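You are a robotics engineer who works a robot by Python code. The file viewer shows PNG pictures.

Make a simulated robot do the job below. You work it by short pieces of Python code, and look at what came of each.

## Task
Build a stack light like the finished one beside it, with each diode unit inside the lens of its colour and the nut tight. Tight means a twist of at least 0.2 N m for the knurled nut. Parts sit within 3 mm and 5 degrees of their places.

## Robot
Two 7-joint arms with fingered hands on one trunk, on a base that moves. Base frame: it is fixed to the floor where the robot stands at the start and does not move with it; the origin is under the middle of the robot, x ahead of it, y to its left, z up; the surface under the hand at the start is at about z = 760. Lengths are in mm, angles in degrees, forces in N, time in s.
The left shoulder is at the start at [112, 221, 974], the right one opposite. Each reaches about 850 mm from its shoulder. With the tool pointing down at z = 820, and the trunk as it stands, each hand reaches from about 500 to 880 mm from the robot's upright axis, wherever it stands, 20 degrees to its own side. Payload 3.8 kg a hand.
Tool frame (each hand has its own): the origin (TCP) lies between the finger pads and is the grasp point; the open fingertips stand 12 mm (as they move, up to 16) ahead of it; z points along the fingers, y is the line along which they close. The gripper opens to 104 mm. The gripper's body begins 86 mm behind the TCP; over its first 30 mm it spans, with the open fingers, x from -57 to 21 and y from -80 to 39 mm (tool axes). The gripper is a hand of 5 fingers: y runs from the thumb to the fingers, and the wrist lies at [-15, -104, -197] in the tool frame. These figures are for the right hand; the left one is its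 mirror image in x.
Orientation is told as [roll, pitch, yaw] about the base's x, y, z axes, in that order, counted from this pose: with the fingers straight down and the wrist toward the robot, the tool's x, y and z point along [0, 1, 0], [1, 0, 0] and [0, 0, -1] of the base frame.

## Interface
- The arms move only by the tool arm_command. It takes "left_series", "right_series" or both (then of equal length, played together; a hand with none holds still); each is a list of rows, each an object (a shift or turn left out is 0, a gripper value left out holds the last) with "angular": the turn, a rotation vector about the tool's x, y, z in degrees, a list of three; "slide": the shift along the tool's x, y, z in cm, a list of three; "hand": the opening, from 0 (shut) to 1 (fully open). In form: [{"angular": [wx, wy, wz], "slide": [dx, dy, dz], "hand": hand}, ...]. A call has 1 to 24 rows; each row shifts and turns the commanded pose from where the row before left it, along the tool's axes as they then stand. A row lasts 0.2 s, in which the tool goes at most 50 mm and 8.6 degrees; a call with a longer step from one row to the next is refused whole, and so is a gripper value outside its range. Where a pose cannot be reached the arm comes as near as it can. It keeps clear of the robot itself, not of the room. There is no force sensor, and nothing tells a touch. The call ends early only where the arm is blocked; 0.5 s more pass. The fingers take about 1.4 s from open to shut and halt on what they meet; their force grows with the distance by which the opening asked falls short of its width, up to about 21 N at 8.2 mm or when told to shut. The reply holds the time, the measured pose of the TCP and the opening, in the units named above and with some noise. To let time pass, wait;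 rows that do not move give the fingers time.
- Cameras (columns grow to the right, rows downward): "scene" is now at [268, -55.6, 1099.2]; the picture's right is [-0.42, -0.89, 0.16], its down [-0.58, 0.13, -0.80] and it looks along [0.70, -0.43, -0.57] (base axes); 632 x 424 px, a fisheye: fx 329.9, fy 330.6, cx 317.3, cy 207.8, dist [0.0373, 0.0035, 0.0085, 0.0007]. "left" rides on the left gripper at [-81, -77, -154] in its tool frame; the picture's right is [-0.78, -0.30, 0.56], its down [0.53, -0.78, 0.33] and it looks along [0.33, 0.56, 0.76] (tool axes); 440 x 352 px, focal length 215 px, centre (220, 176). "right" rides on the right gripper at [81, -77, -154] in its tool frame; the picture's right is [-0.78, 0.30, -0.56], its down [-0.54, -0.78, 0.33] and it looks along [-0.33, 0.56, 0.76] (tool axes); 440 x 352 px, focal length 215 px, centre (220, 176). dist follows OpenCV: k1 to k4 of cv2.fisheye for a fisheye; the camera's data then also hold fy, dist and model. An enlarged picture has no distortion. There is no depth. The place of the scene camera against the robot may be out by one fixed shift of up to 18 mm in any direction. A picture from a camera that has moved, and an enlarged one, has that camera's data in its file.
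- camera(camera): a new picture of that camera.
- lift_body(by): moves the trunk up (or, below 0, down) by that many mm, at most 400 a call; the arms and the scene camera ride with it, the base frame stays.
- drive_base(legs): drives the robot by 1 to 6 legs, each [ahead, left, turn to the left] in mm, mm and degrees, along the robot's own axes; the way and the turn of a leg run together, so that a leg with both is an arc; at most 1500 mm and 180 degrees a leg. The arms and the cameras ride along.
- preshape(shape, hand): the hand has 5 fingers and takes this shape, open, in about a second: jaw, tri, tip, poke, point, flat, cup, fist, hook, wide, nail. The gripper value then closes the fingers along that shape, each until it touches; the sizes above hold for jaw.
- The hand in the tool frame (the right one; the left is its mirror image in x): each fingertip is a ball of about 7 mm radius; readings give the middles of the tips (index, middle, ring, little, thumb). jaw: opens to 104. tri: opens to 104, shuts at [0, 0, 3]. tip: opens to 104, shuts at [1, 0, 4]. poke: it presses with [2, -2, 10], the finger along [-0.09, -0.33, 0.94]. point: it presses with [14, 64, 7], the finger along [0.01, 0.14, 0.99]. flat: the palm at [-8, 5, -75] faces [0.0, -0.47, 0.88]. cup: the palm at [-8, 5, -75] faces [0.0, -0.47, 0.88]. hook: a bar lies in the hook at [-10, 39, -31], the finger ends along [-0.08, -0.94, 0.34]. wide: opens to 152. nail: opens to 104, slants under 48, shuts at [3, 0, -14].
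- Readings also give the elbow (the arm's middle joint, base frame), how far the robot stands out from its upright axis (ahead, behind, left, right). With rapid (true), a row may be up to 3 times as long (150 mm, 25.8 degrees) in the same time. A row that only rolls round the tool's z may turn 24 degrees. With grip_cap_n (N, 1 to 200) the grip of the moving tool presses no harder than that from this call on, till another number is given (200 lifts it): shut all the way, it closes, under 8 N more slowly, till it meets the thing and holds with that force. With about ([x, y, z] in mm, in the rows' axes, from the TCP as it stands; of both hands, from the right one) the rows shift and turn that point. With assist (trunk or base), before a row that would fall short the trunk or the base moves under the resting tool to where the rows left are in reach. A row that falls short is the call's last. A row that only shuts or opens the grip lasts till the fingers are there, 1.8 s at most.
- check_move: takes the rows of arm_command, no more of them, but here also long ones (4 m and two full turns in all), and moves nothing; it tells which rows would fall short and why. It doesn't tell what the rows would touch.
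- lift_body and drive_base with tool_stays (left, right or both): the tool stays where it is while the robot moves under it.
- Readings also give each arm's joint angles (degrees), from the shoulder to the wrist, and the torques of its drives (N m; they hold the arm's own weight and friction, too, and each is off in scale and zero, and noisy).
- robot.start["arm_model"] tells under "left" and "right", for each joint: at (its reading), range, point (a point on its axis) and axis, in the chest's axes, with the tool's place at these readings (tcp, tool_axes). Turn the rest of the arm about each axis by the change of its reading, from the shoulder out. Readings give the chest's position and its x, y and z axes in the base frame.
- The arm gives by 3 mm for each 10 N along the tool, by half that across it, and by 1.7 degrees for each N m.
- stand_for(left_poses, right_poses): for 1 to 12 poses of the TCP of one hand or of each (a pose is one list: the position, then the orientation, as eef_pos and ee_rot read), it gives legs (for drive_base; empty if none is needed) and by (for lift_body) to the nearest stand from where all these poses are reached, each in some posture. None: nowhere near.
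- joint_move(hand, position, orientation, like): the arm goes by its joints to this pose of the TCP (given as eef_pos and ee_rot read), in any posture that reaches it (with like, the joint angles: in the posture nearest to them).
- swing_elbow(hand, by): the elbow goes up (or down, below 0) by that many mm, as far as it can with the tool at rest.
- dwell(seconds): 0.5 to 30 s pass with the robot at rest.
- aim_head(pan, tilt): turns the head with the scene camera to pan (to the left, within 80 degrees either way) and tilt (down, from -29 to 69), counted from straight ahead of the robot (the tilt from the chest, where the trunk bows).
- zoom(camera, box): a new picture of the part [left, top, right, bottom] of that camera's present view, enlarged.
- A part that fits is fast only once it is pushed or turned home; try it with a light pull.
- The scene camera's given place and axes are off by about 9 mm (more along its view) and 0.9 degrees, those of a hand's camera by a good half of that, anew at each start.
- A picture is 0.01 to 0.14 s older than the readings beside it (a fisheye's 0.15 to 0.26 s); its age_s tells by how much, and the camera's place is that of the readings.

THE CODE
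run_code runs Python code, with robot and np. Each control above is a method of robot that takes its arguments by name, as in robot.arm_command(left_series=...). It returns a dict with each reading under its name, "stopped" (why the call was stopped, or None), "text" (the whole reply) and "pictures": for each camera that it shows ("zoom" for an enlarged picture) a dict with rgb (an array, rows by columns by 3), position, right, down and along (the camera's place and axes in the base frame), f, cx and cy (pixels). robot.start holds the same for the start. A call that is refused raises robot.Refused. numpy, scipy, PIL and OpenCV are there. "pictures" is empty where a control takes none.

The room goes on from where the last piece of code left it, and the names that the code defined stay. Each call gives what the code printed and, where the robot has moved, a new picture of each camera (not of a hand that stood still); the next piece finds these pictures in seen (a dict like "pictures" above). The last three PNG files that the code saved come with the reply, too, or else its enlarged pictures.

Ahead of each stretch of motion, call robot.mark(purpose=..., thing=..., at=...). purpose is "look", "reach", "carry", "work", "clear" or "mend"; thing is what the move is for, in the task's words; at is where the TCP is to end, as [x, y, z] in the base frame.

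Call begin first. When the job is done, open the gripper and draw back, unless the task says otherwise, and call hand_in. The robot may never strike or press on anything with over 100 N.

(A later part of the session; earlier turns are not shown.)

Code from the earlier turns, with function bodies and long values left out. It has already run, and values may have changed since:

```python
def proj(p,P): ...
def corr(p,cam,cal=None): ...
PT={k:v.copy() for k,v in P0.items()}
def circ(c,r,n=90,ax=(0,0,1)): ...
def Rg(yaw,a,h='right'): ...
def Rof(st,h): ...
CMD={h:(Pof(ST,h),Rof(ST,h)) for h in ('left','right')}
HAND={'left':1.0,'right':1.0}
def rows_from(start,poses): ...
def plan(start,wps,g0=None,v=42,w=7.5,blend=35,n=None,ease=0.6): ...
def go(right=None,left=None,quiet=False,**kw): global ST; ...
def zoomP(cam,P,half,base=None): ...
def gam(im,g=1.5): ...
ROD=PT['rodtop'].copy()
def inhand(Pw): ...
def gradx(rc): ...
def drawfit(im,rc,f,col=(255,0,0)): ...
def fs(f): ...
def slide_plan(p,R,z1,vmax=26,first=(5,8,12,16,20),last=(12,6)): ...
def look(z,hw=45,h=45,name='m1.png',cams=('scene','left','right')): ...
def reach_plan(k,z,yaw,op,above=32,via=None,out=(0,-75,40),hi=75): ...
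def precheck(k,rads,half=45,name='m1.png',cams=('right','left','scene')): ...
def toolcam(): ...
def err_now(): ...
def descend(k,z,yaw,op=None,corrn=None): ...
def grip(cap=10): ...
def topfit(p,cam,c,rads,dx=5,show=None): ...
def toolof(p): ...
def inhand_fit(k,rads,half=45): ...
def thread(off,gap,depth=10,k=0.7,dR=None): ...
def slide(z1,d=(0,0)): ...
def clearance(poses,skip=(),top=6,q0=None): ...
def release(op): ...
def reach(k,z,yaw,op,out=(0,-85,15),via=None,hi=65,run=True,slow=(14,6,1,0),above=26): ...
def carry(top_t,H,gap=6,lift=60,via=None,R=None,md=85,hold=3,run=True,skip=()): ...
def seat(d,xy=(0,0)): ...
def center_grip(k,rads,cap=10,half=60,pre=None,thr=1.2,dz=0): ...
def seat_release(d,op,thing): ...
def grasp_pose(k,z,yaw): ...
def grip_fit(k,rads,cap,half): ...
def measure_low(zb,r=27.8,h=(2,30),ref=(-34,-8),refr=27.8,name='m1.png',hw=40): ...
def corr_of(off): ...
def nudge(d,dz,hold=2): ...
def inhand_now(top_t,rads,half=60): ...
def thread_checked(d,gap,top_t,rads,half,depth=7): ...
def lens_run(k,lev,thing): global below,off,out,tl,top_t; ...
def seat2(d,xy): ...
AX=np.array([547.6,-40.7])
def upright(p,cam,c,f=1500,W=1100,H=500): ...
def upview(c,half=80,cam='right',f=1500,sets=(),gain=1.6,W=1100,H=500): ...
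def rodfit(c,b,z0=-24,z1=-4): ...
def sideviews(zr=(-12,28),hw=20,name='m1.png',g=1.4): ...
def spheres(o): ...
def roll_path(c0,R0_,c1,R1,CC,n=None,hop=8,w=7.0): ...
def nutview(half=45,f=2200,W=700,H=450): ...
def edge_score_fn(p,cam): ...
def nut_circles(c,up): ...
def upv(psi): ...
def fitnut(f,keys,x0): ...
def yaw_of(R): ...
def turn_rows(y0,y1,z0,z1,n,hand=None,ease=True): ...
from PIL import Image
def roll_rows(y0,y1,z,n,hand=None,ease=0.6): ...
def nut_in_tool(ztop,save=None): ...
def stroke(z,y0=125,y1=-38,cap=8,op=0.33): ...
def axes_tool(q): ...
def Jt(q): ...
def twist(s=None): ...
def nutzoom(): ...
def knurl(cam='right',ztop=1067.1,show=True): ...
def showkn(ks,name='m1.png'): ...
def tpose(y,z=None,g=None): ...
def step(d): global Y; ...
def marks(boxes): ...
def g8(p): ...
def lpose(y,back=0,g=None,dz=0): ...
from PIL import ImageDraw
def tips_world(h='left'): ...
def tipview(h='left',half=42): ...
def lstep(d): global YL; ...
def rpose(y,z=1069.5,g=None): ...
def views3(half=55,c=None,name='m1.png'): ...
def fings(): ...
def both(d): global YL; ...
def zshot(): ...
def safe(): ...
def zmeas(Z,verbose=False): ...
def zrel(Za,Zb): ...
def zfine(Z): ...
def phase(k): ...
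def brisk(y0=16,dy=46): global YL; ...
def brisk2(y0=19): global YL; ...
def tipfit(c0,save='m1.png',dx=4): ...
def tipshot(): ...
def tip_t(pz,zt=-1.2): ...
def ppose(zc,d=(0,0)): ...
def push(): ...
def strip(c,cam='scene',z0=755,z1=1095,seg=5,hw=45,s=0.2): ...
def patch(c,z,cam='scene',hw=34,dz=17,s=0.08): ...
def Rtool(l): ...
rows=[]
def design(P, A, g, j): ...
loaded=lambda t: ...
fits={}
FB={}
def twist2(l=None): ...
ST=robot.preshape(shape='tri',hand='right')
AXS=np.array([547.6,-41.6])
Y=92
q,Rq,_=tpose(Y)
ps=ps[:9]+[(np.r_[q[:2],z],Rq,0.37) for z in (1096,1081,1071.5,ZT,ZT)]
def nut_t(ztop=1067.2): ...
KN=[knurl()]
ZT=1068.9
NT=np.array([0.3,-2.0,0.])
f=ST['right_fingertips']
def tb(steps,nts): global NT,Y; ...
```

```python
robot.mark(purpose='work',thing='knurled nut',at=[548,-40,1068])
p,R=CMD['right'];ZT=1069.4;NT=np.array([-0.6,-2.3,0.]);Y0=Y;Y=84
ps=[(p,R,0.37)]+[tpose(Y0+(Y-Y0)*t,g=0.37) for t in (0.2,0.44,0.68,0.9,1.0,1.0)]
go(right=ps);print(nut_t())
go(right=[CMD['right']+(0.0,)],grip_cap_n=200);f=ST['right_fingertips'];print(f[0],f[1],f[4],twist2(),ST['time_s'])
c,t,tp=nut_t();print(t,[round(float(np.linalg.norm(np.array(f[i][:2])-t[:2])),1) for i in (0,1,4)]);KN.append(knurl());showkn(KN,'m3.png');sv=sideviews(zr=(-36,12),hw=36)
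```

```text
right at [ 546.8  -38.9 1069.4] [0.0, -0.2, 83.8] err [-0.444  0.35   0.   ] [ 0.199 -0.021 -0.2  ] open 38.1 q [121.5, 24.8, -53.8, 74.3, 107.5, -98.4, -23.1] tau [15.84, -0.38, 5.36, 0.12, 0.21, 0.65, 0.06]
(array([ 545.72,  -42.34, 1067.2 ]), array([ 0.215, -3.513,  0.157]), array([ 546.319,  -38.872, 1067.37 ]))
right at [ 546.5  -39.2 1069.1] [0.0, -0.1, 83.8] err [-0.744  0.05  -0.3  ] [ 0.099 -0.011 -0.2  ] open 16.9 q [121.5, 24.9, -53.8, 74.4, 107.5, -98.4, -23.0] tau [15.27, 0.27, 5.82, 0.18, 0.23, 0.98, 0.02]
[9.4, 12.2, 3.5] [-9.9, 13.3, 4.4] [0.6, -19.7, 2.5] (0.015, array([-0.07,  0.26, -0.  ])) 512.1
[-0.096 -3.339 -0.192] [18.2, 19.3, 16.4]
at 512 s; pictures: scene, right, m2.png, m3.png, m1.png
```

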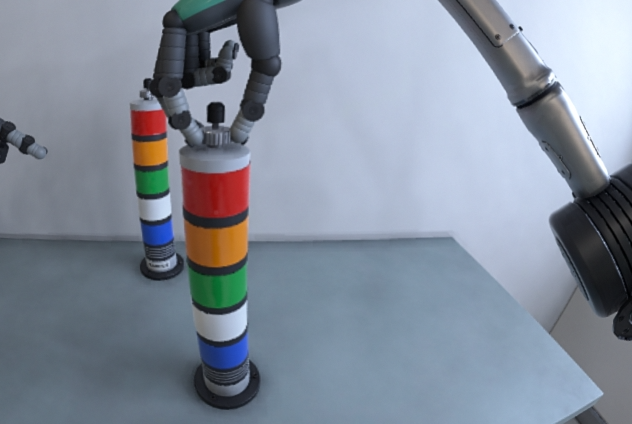

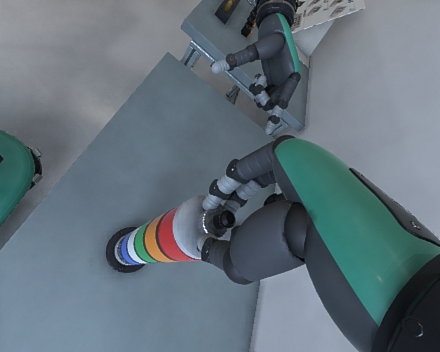

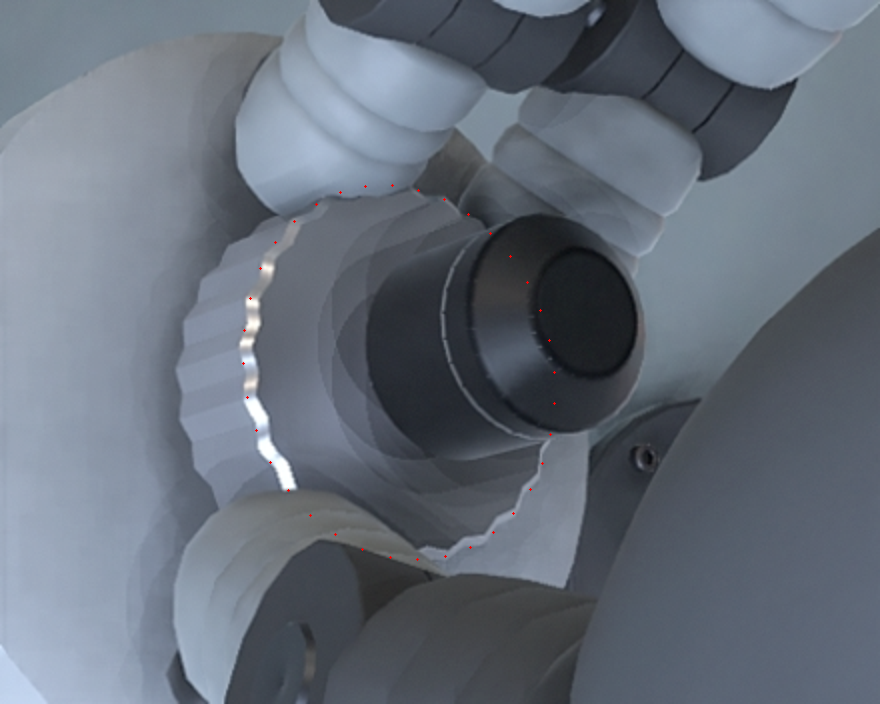

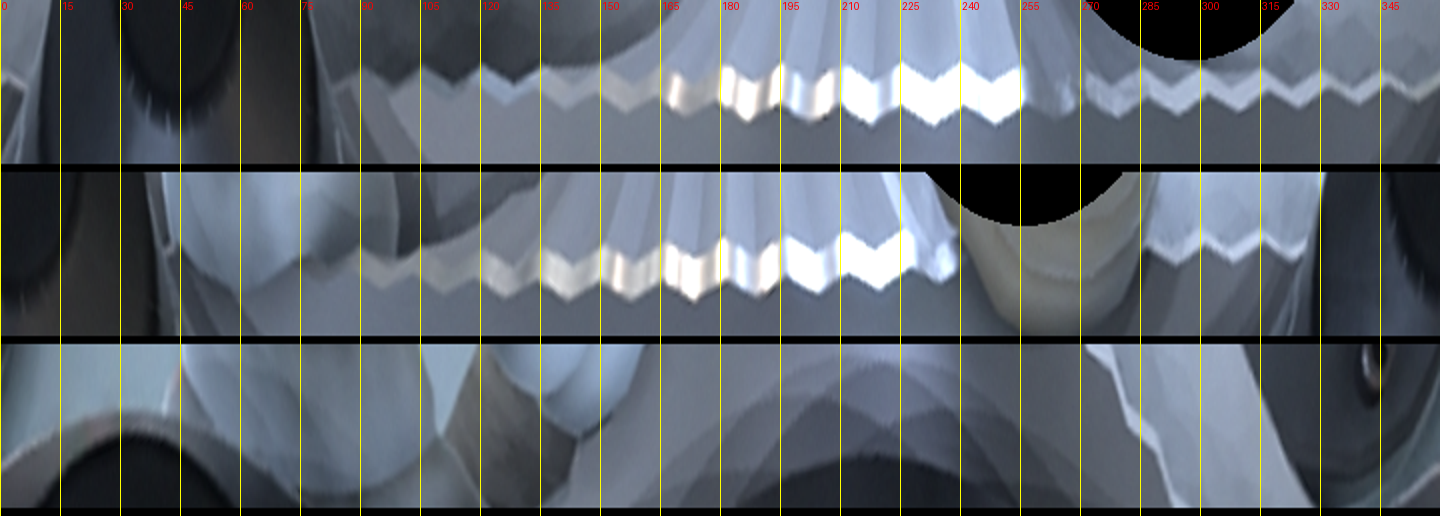

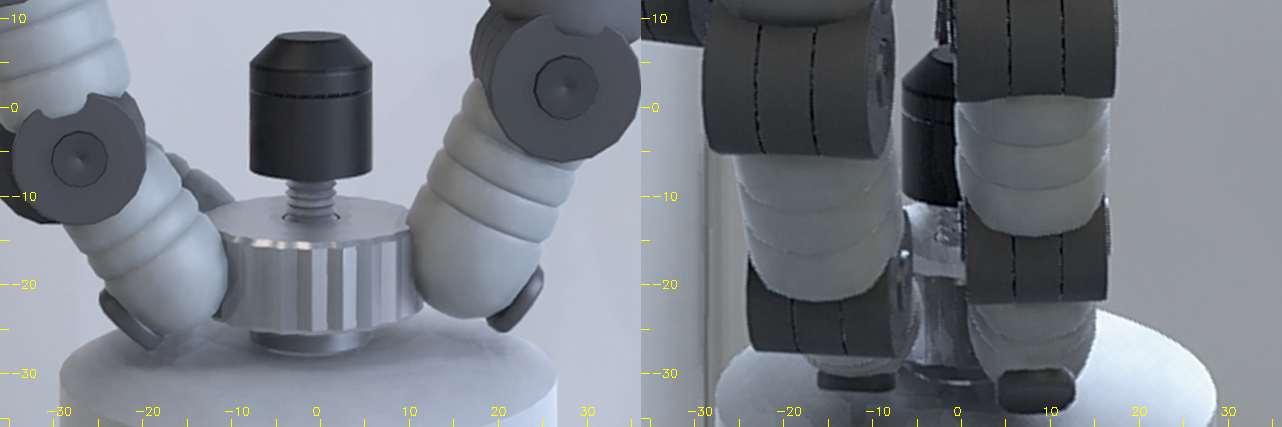

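```python
import inspect
print(Y,AXS,NT,ZT,HAND)
print(CMD['right'])
print(twist2())
r=robot.camera(camera='scene')
print(r['text'][:3000])
from PIL import Image
Image.fromarray(r['pictures']['scene']['rgb']).save('m1.png')
```

```text
84 [547.6 -41.6] [-0.6 -2.3  0. ] 1069.4 {'left': 1.0, 'right': 0.0}
(array([ 547.244,  -39.25 , 1069.4  ]), array([[-0.995,  0.105,  0.   ],
       [ 0.105,  0.995,  0.   ],
       [ 0.   ,  0.   , -1.   ]]))
(0.015, array([-0.07,  0.26, -0.  ]))
taken
at 512 s; pictures: m1.png
```

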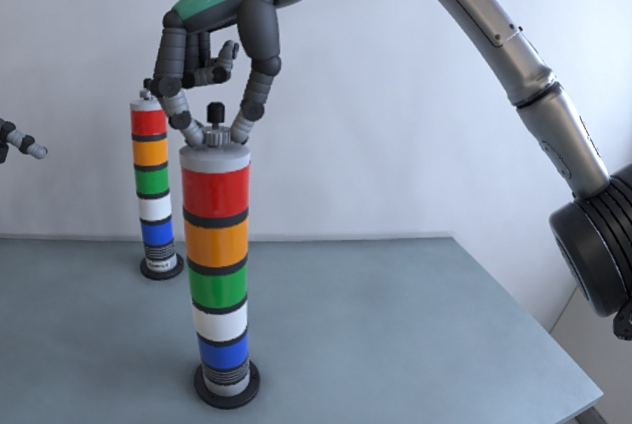

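```python
robot.mark(purpose='work',thing='knurled nut',at=[547.5,-39.5,1069.4])
tb((18,24),(0.2,0.9))
try:
    print([round(float(phase(k)),1) for k in KN[-3:]])
except Exception as e: print('phase',e)
print(nut_t())
showkn(KN[-4:],'m1.png')
```

```text
right at [ 549.6  -39.9 1067.4] [0.1, -0.6, 41.8] err [-0.089  1.031 -2.   ] [ 0.475 -0.38  -0.199] open 14.6 q [127.7, 32.1, -61.6, 90.7, 92.3, -91.4, 21.1] tau [15.21, 0.75, 5.94, -1.86, -0.71, 0.81, 0.13]
   [10.6, 12.3, 4.6] [-8.2, 12.9, 2.6] [-7.9, -17.8, 2.0] (0.188, array([-0.5 ,  0.07,  0.11])) 513.0
[3.6, -2.4, 1.7]
(array([ 547.82,  -41.56, 1067.2 ]), array([ 0.44 , -2.409,  1.661]), array([ 549.896,  -40.286, 1068.88 ]))
at 513 s; pictures: scene, right, m2.png, m1.png
```

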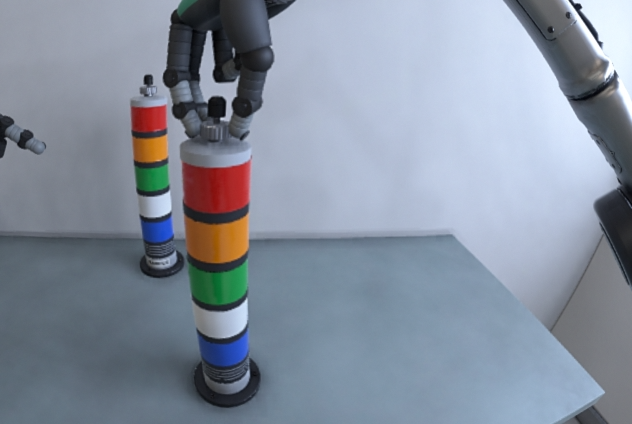

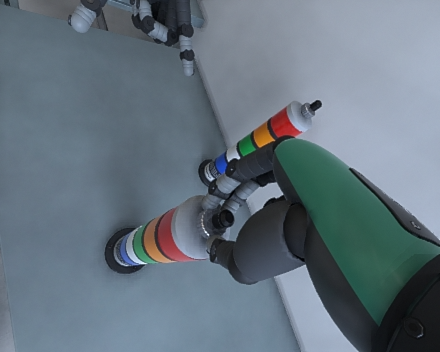

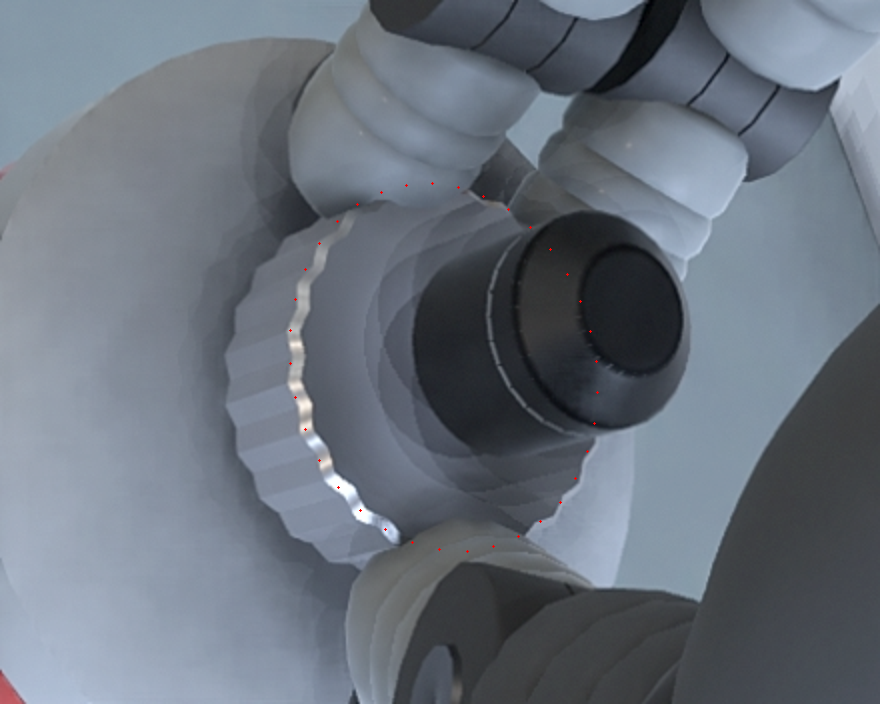

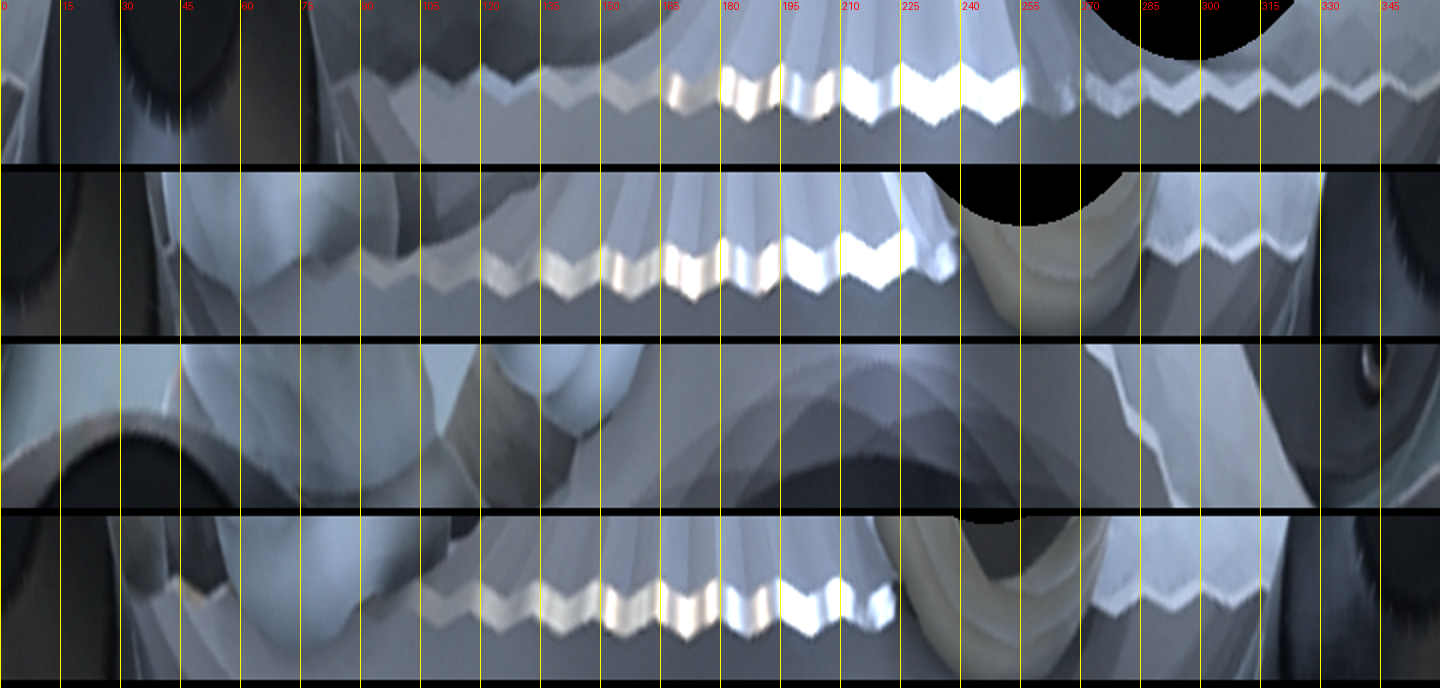

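```python
print(ST['right_eef_pos'] if 'right_eef_pos' in ST else [k for k in ST.keys()])
p,R=CMD['right']
robot.mark(purpose='clear',thing='knurled nut',at=[float(p[0]),float(p[1]),1115.0])
go(right=[(p,R,0.37)])
print(ST['right_fingertips'])
print(nut_t())
```

```text
[549.6, -39.9, 1067.4]
right at [ 549.7  -40.1 1067.9] [0.0, -0.4, 41.8] err [ 0.011  0.831 -1.5  ] [ 0.267 -0.298 -0.2  ] open 38.6 q [127.8, 32.0, -61.7, 90.6, 92.3, -91.6, 21.1] tau [14.02, -0.48, 5.76, -1.49, -0.2, 0.72, 0.01]
[[9.1, 25.3, 4.5], [-8.1, 25.6, 4.0], [-24.8, -7.0, -55.6], [-35.6, -8.3, -62.2], [-0.8, -27.4, 3.4]]
(array([ 545.12,  -41.62, 1067.2 ]), array([ 1.005, -2.986,  1.453]), array([ 548.01 ,  -40.387, 1068.672]))
at 515 s; pictures: scene, right, m2.png
```

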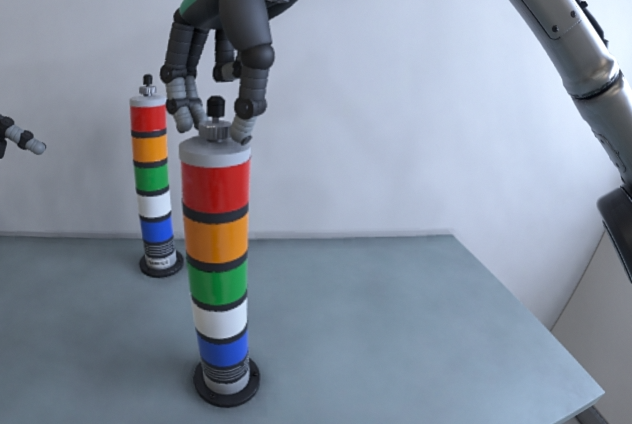

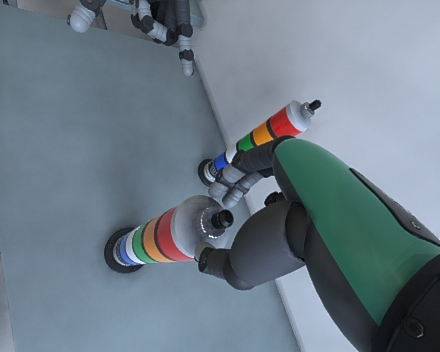

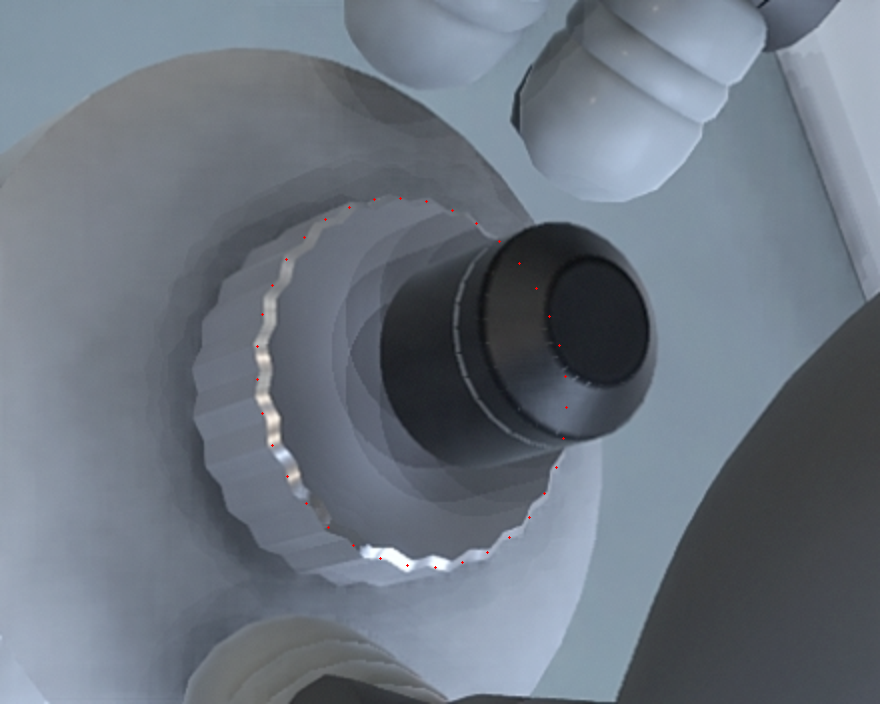

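```python
p,R=CMD['right']
end=np.array([510.,-190.,1118.])
robot.mark(purpose='clear',thing='stack light',at=[float(x) for x in end])
ps=[(p+np.array([0,0,14.]),R,0.42),(p+np.array([0,0,36.]),R,0.5)]
ps+=plan((p+np.array([0,0,36.]),R),[(p+np.array([0,0,52.]),R,0.6),(end,R,1.0)],g0=0.5,v=38,blend=12,ease=0.8)
for q in ps: print(np.round(q[0],1),round(q[2],2))
c=robot.check_move(right_series=rows_from(CMD['right'],ps))
print(c['text'][:600])
```

```text
[ 549.7  -40.9 1083.4] 0.42
[ 549.7  -40.9 1105.4] 0.5
[ 547.3  -50.  1121.2] 0.62
[ 539.1  -80.7 1120.5] 0.71
[ 530.9 -111.4 1119.8] 0.79
[ 522.7 -142.1 1119.1] 0.87
[ 514.6 -172.8 1118.4] 0.95
[ 510. -190. 1118.] 1.0
every row is in reach
right fingertips at the last pose, as now bent (base frame): [[523.0, -165.0, 1114.0], [534.0, -178.0, 1114.0], [520.0, -212.0, 1174.0], [527.0, -221.0, 1180.0], [489.0, -207.0, 1115.0]]
at 515 s; pictures: scene
```

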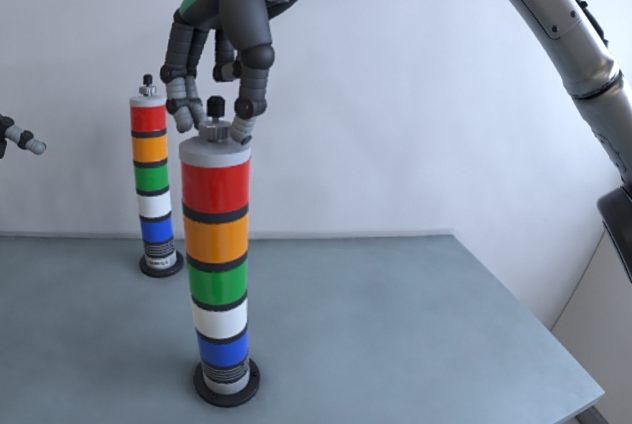

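```python
r=go(right=ps)
z1=robot.zoom(camera='scene',box=[110,60,330,424])
Image.fromarray(z1['pictures']['zoom']['rgb']).save('m1.png')
z2=robot.zoom(camera='scene',box=[120,65,270,175])
Image.fromarray(z2['pictures']['zoom']['rgb']).save('m2.png')
```

```text
right at [ 508.2 -188.8 1116.2] [0.1, -0.4, 41.8] err [-1.8  1.2 -1.8] [ 0.342 -0.231 -0.2  ] open 101.3 q [130.6, 49.9, -54.1, 91.9, 102.4, -102.2, 9.6] tau [12.2, -2.23, 4.7, -1.34, -0.13, 0.71, 0.01]
at 517 s; pictures: scene, right, m1.png, m2.png
```

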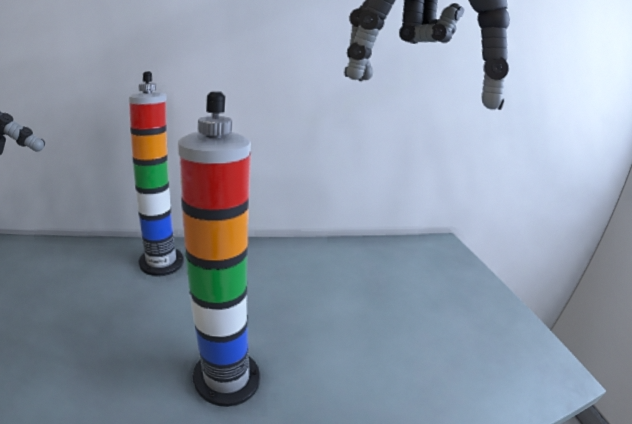

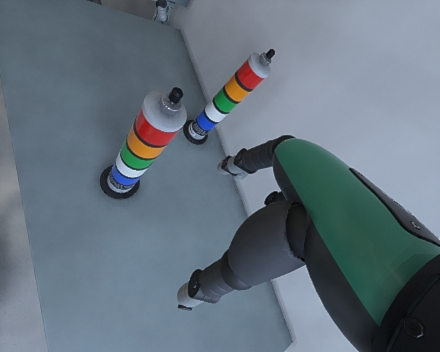

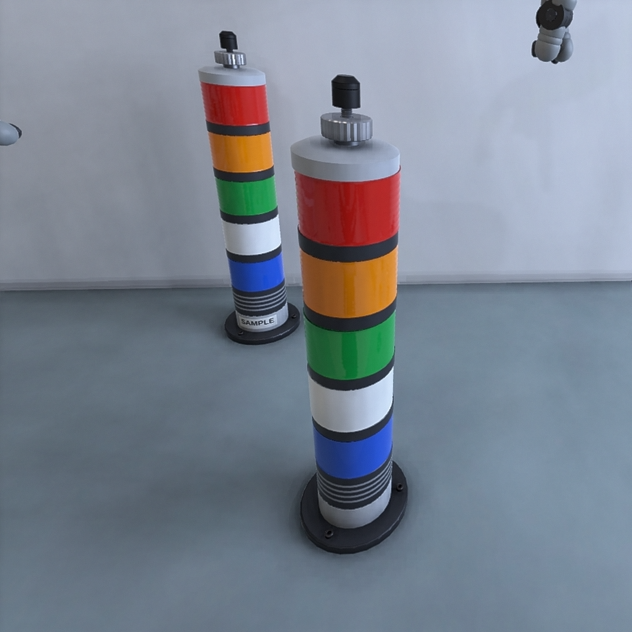

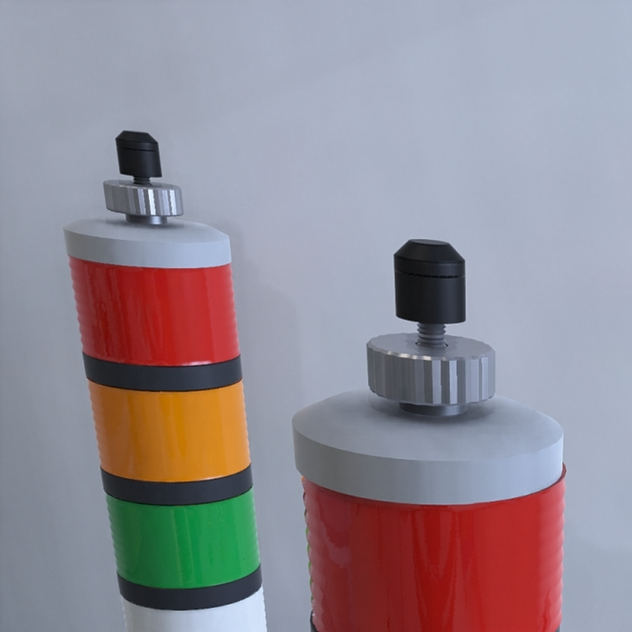

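```python
o=sideviews(zr=(-32,12),hw=32)
print(PT.get('stop'),ROD)
import traceback
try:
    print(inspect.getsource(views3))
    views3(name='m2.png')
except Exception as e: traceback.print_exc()
```

```text
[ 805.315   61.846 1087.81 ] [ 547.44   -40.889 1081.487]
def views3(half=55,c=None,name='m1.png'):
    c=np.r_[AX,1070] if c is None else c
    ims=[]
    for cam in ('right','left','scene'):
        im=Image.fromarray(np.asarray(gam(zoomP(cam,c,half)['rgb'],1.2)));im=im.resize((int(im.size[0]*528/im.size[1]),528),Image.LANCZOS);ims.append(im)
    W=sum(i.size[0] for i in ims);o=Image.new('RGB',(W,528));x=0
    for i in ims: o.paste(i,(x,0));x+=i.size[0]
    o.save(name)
at 517 s; pictures: m1.png, m2.png
```

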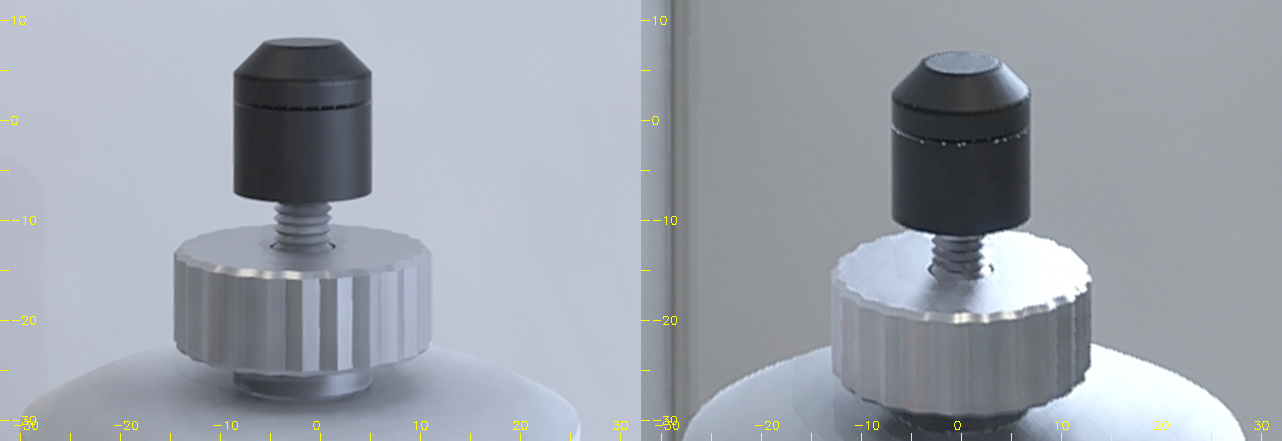

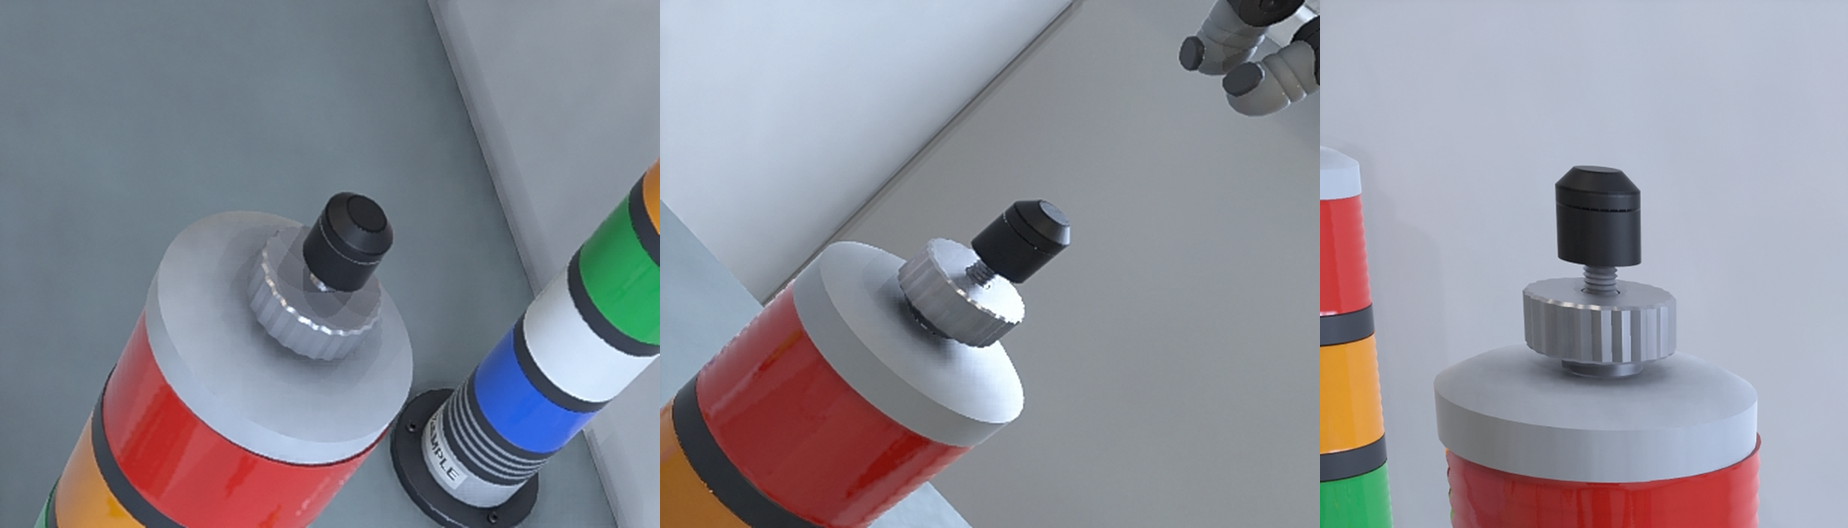

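Request:
hand_in()

```text
Handed in.
```

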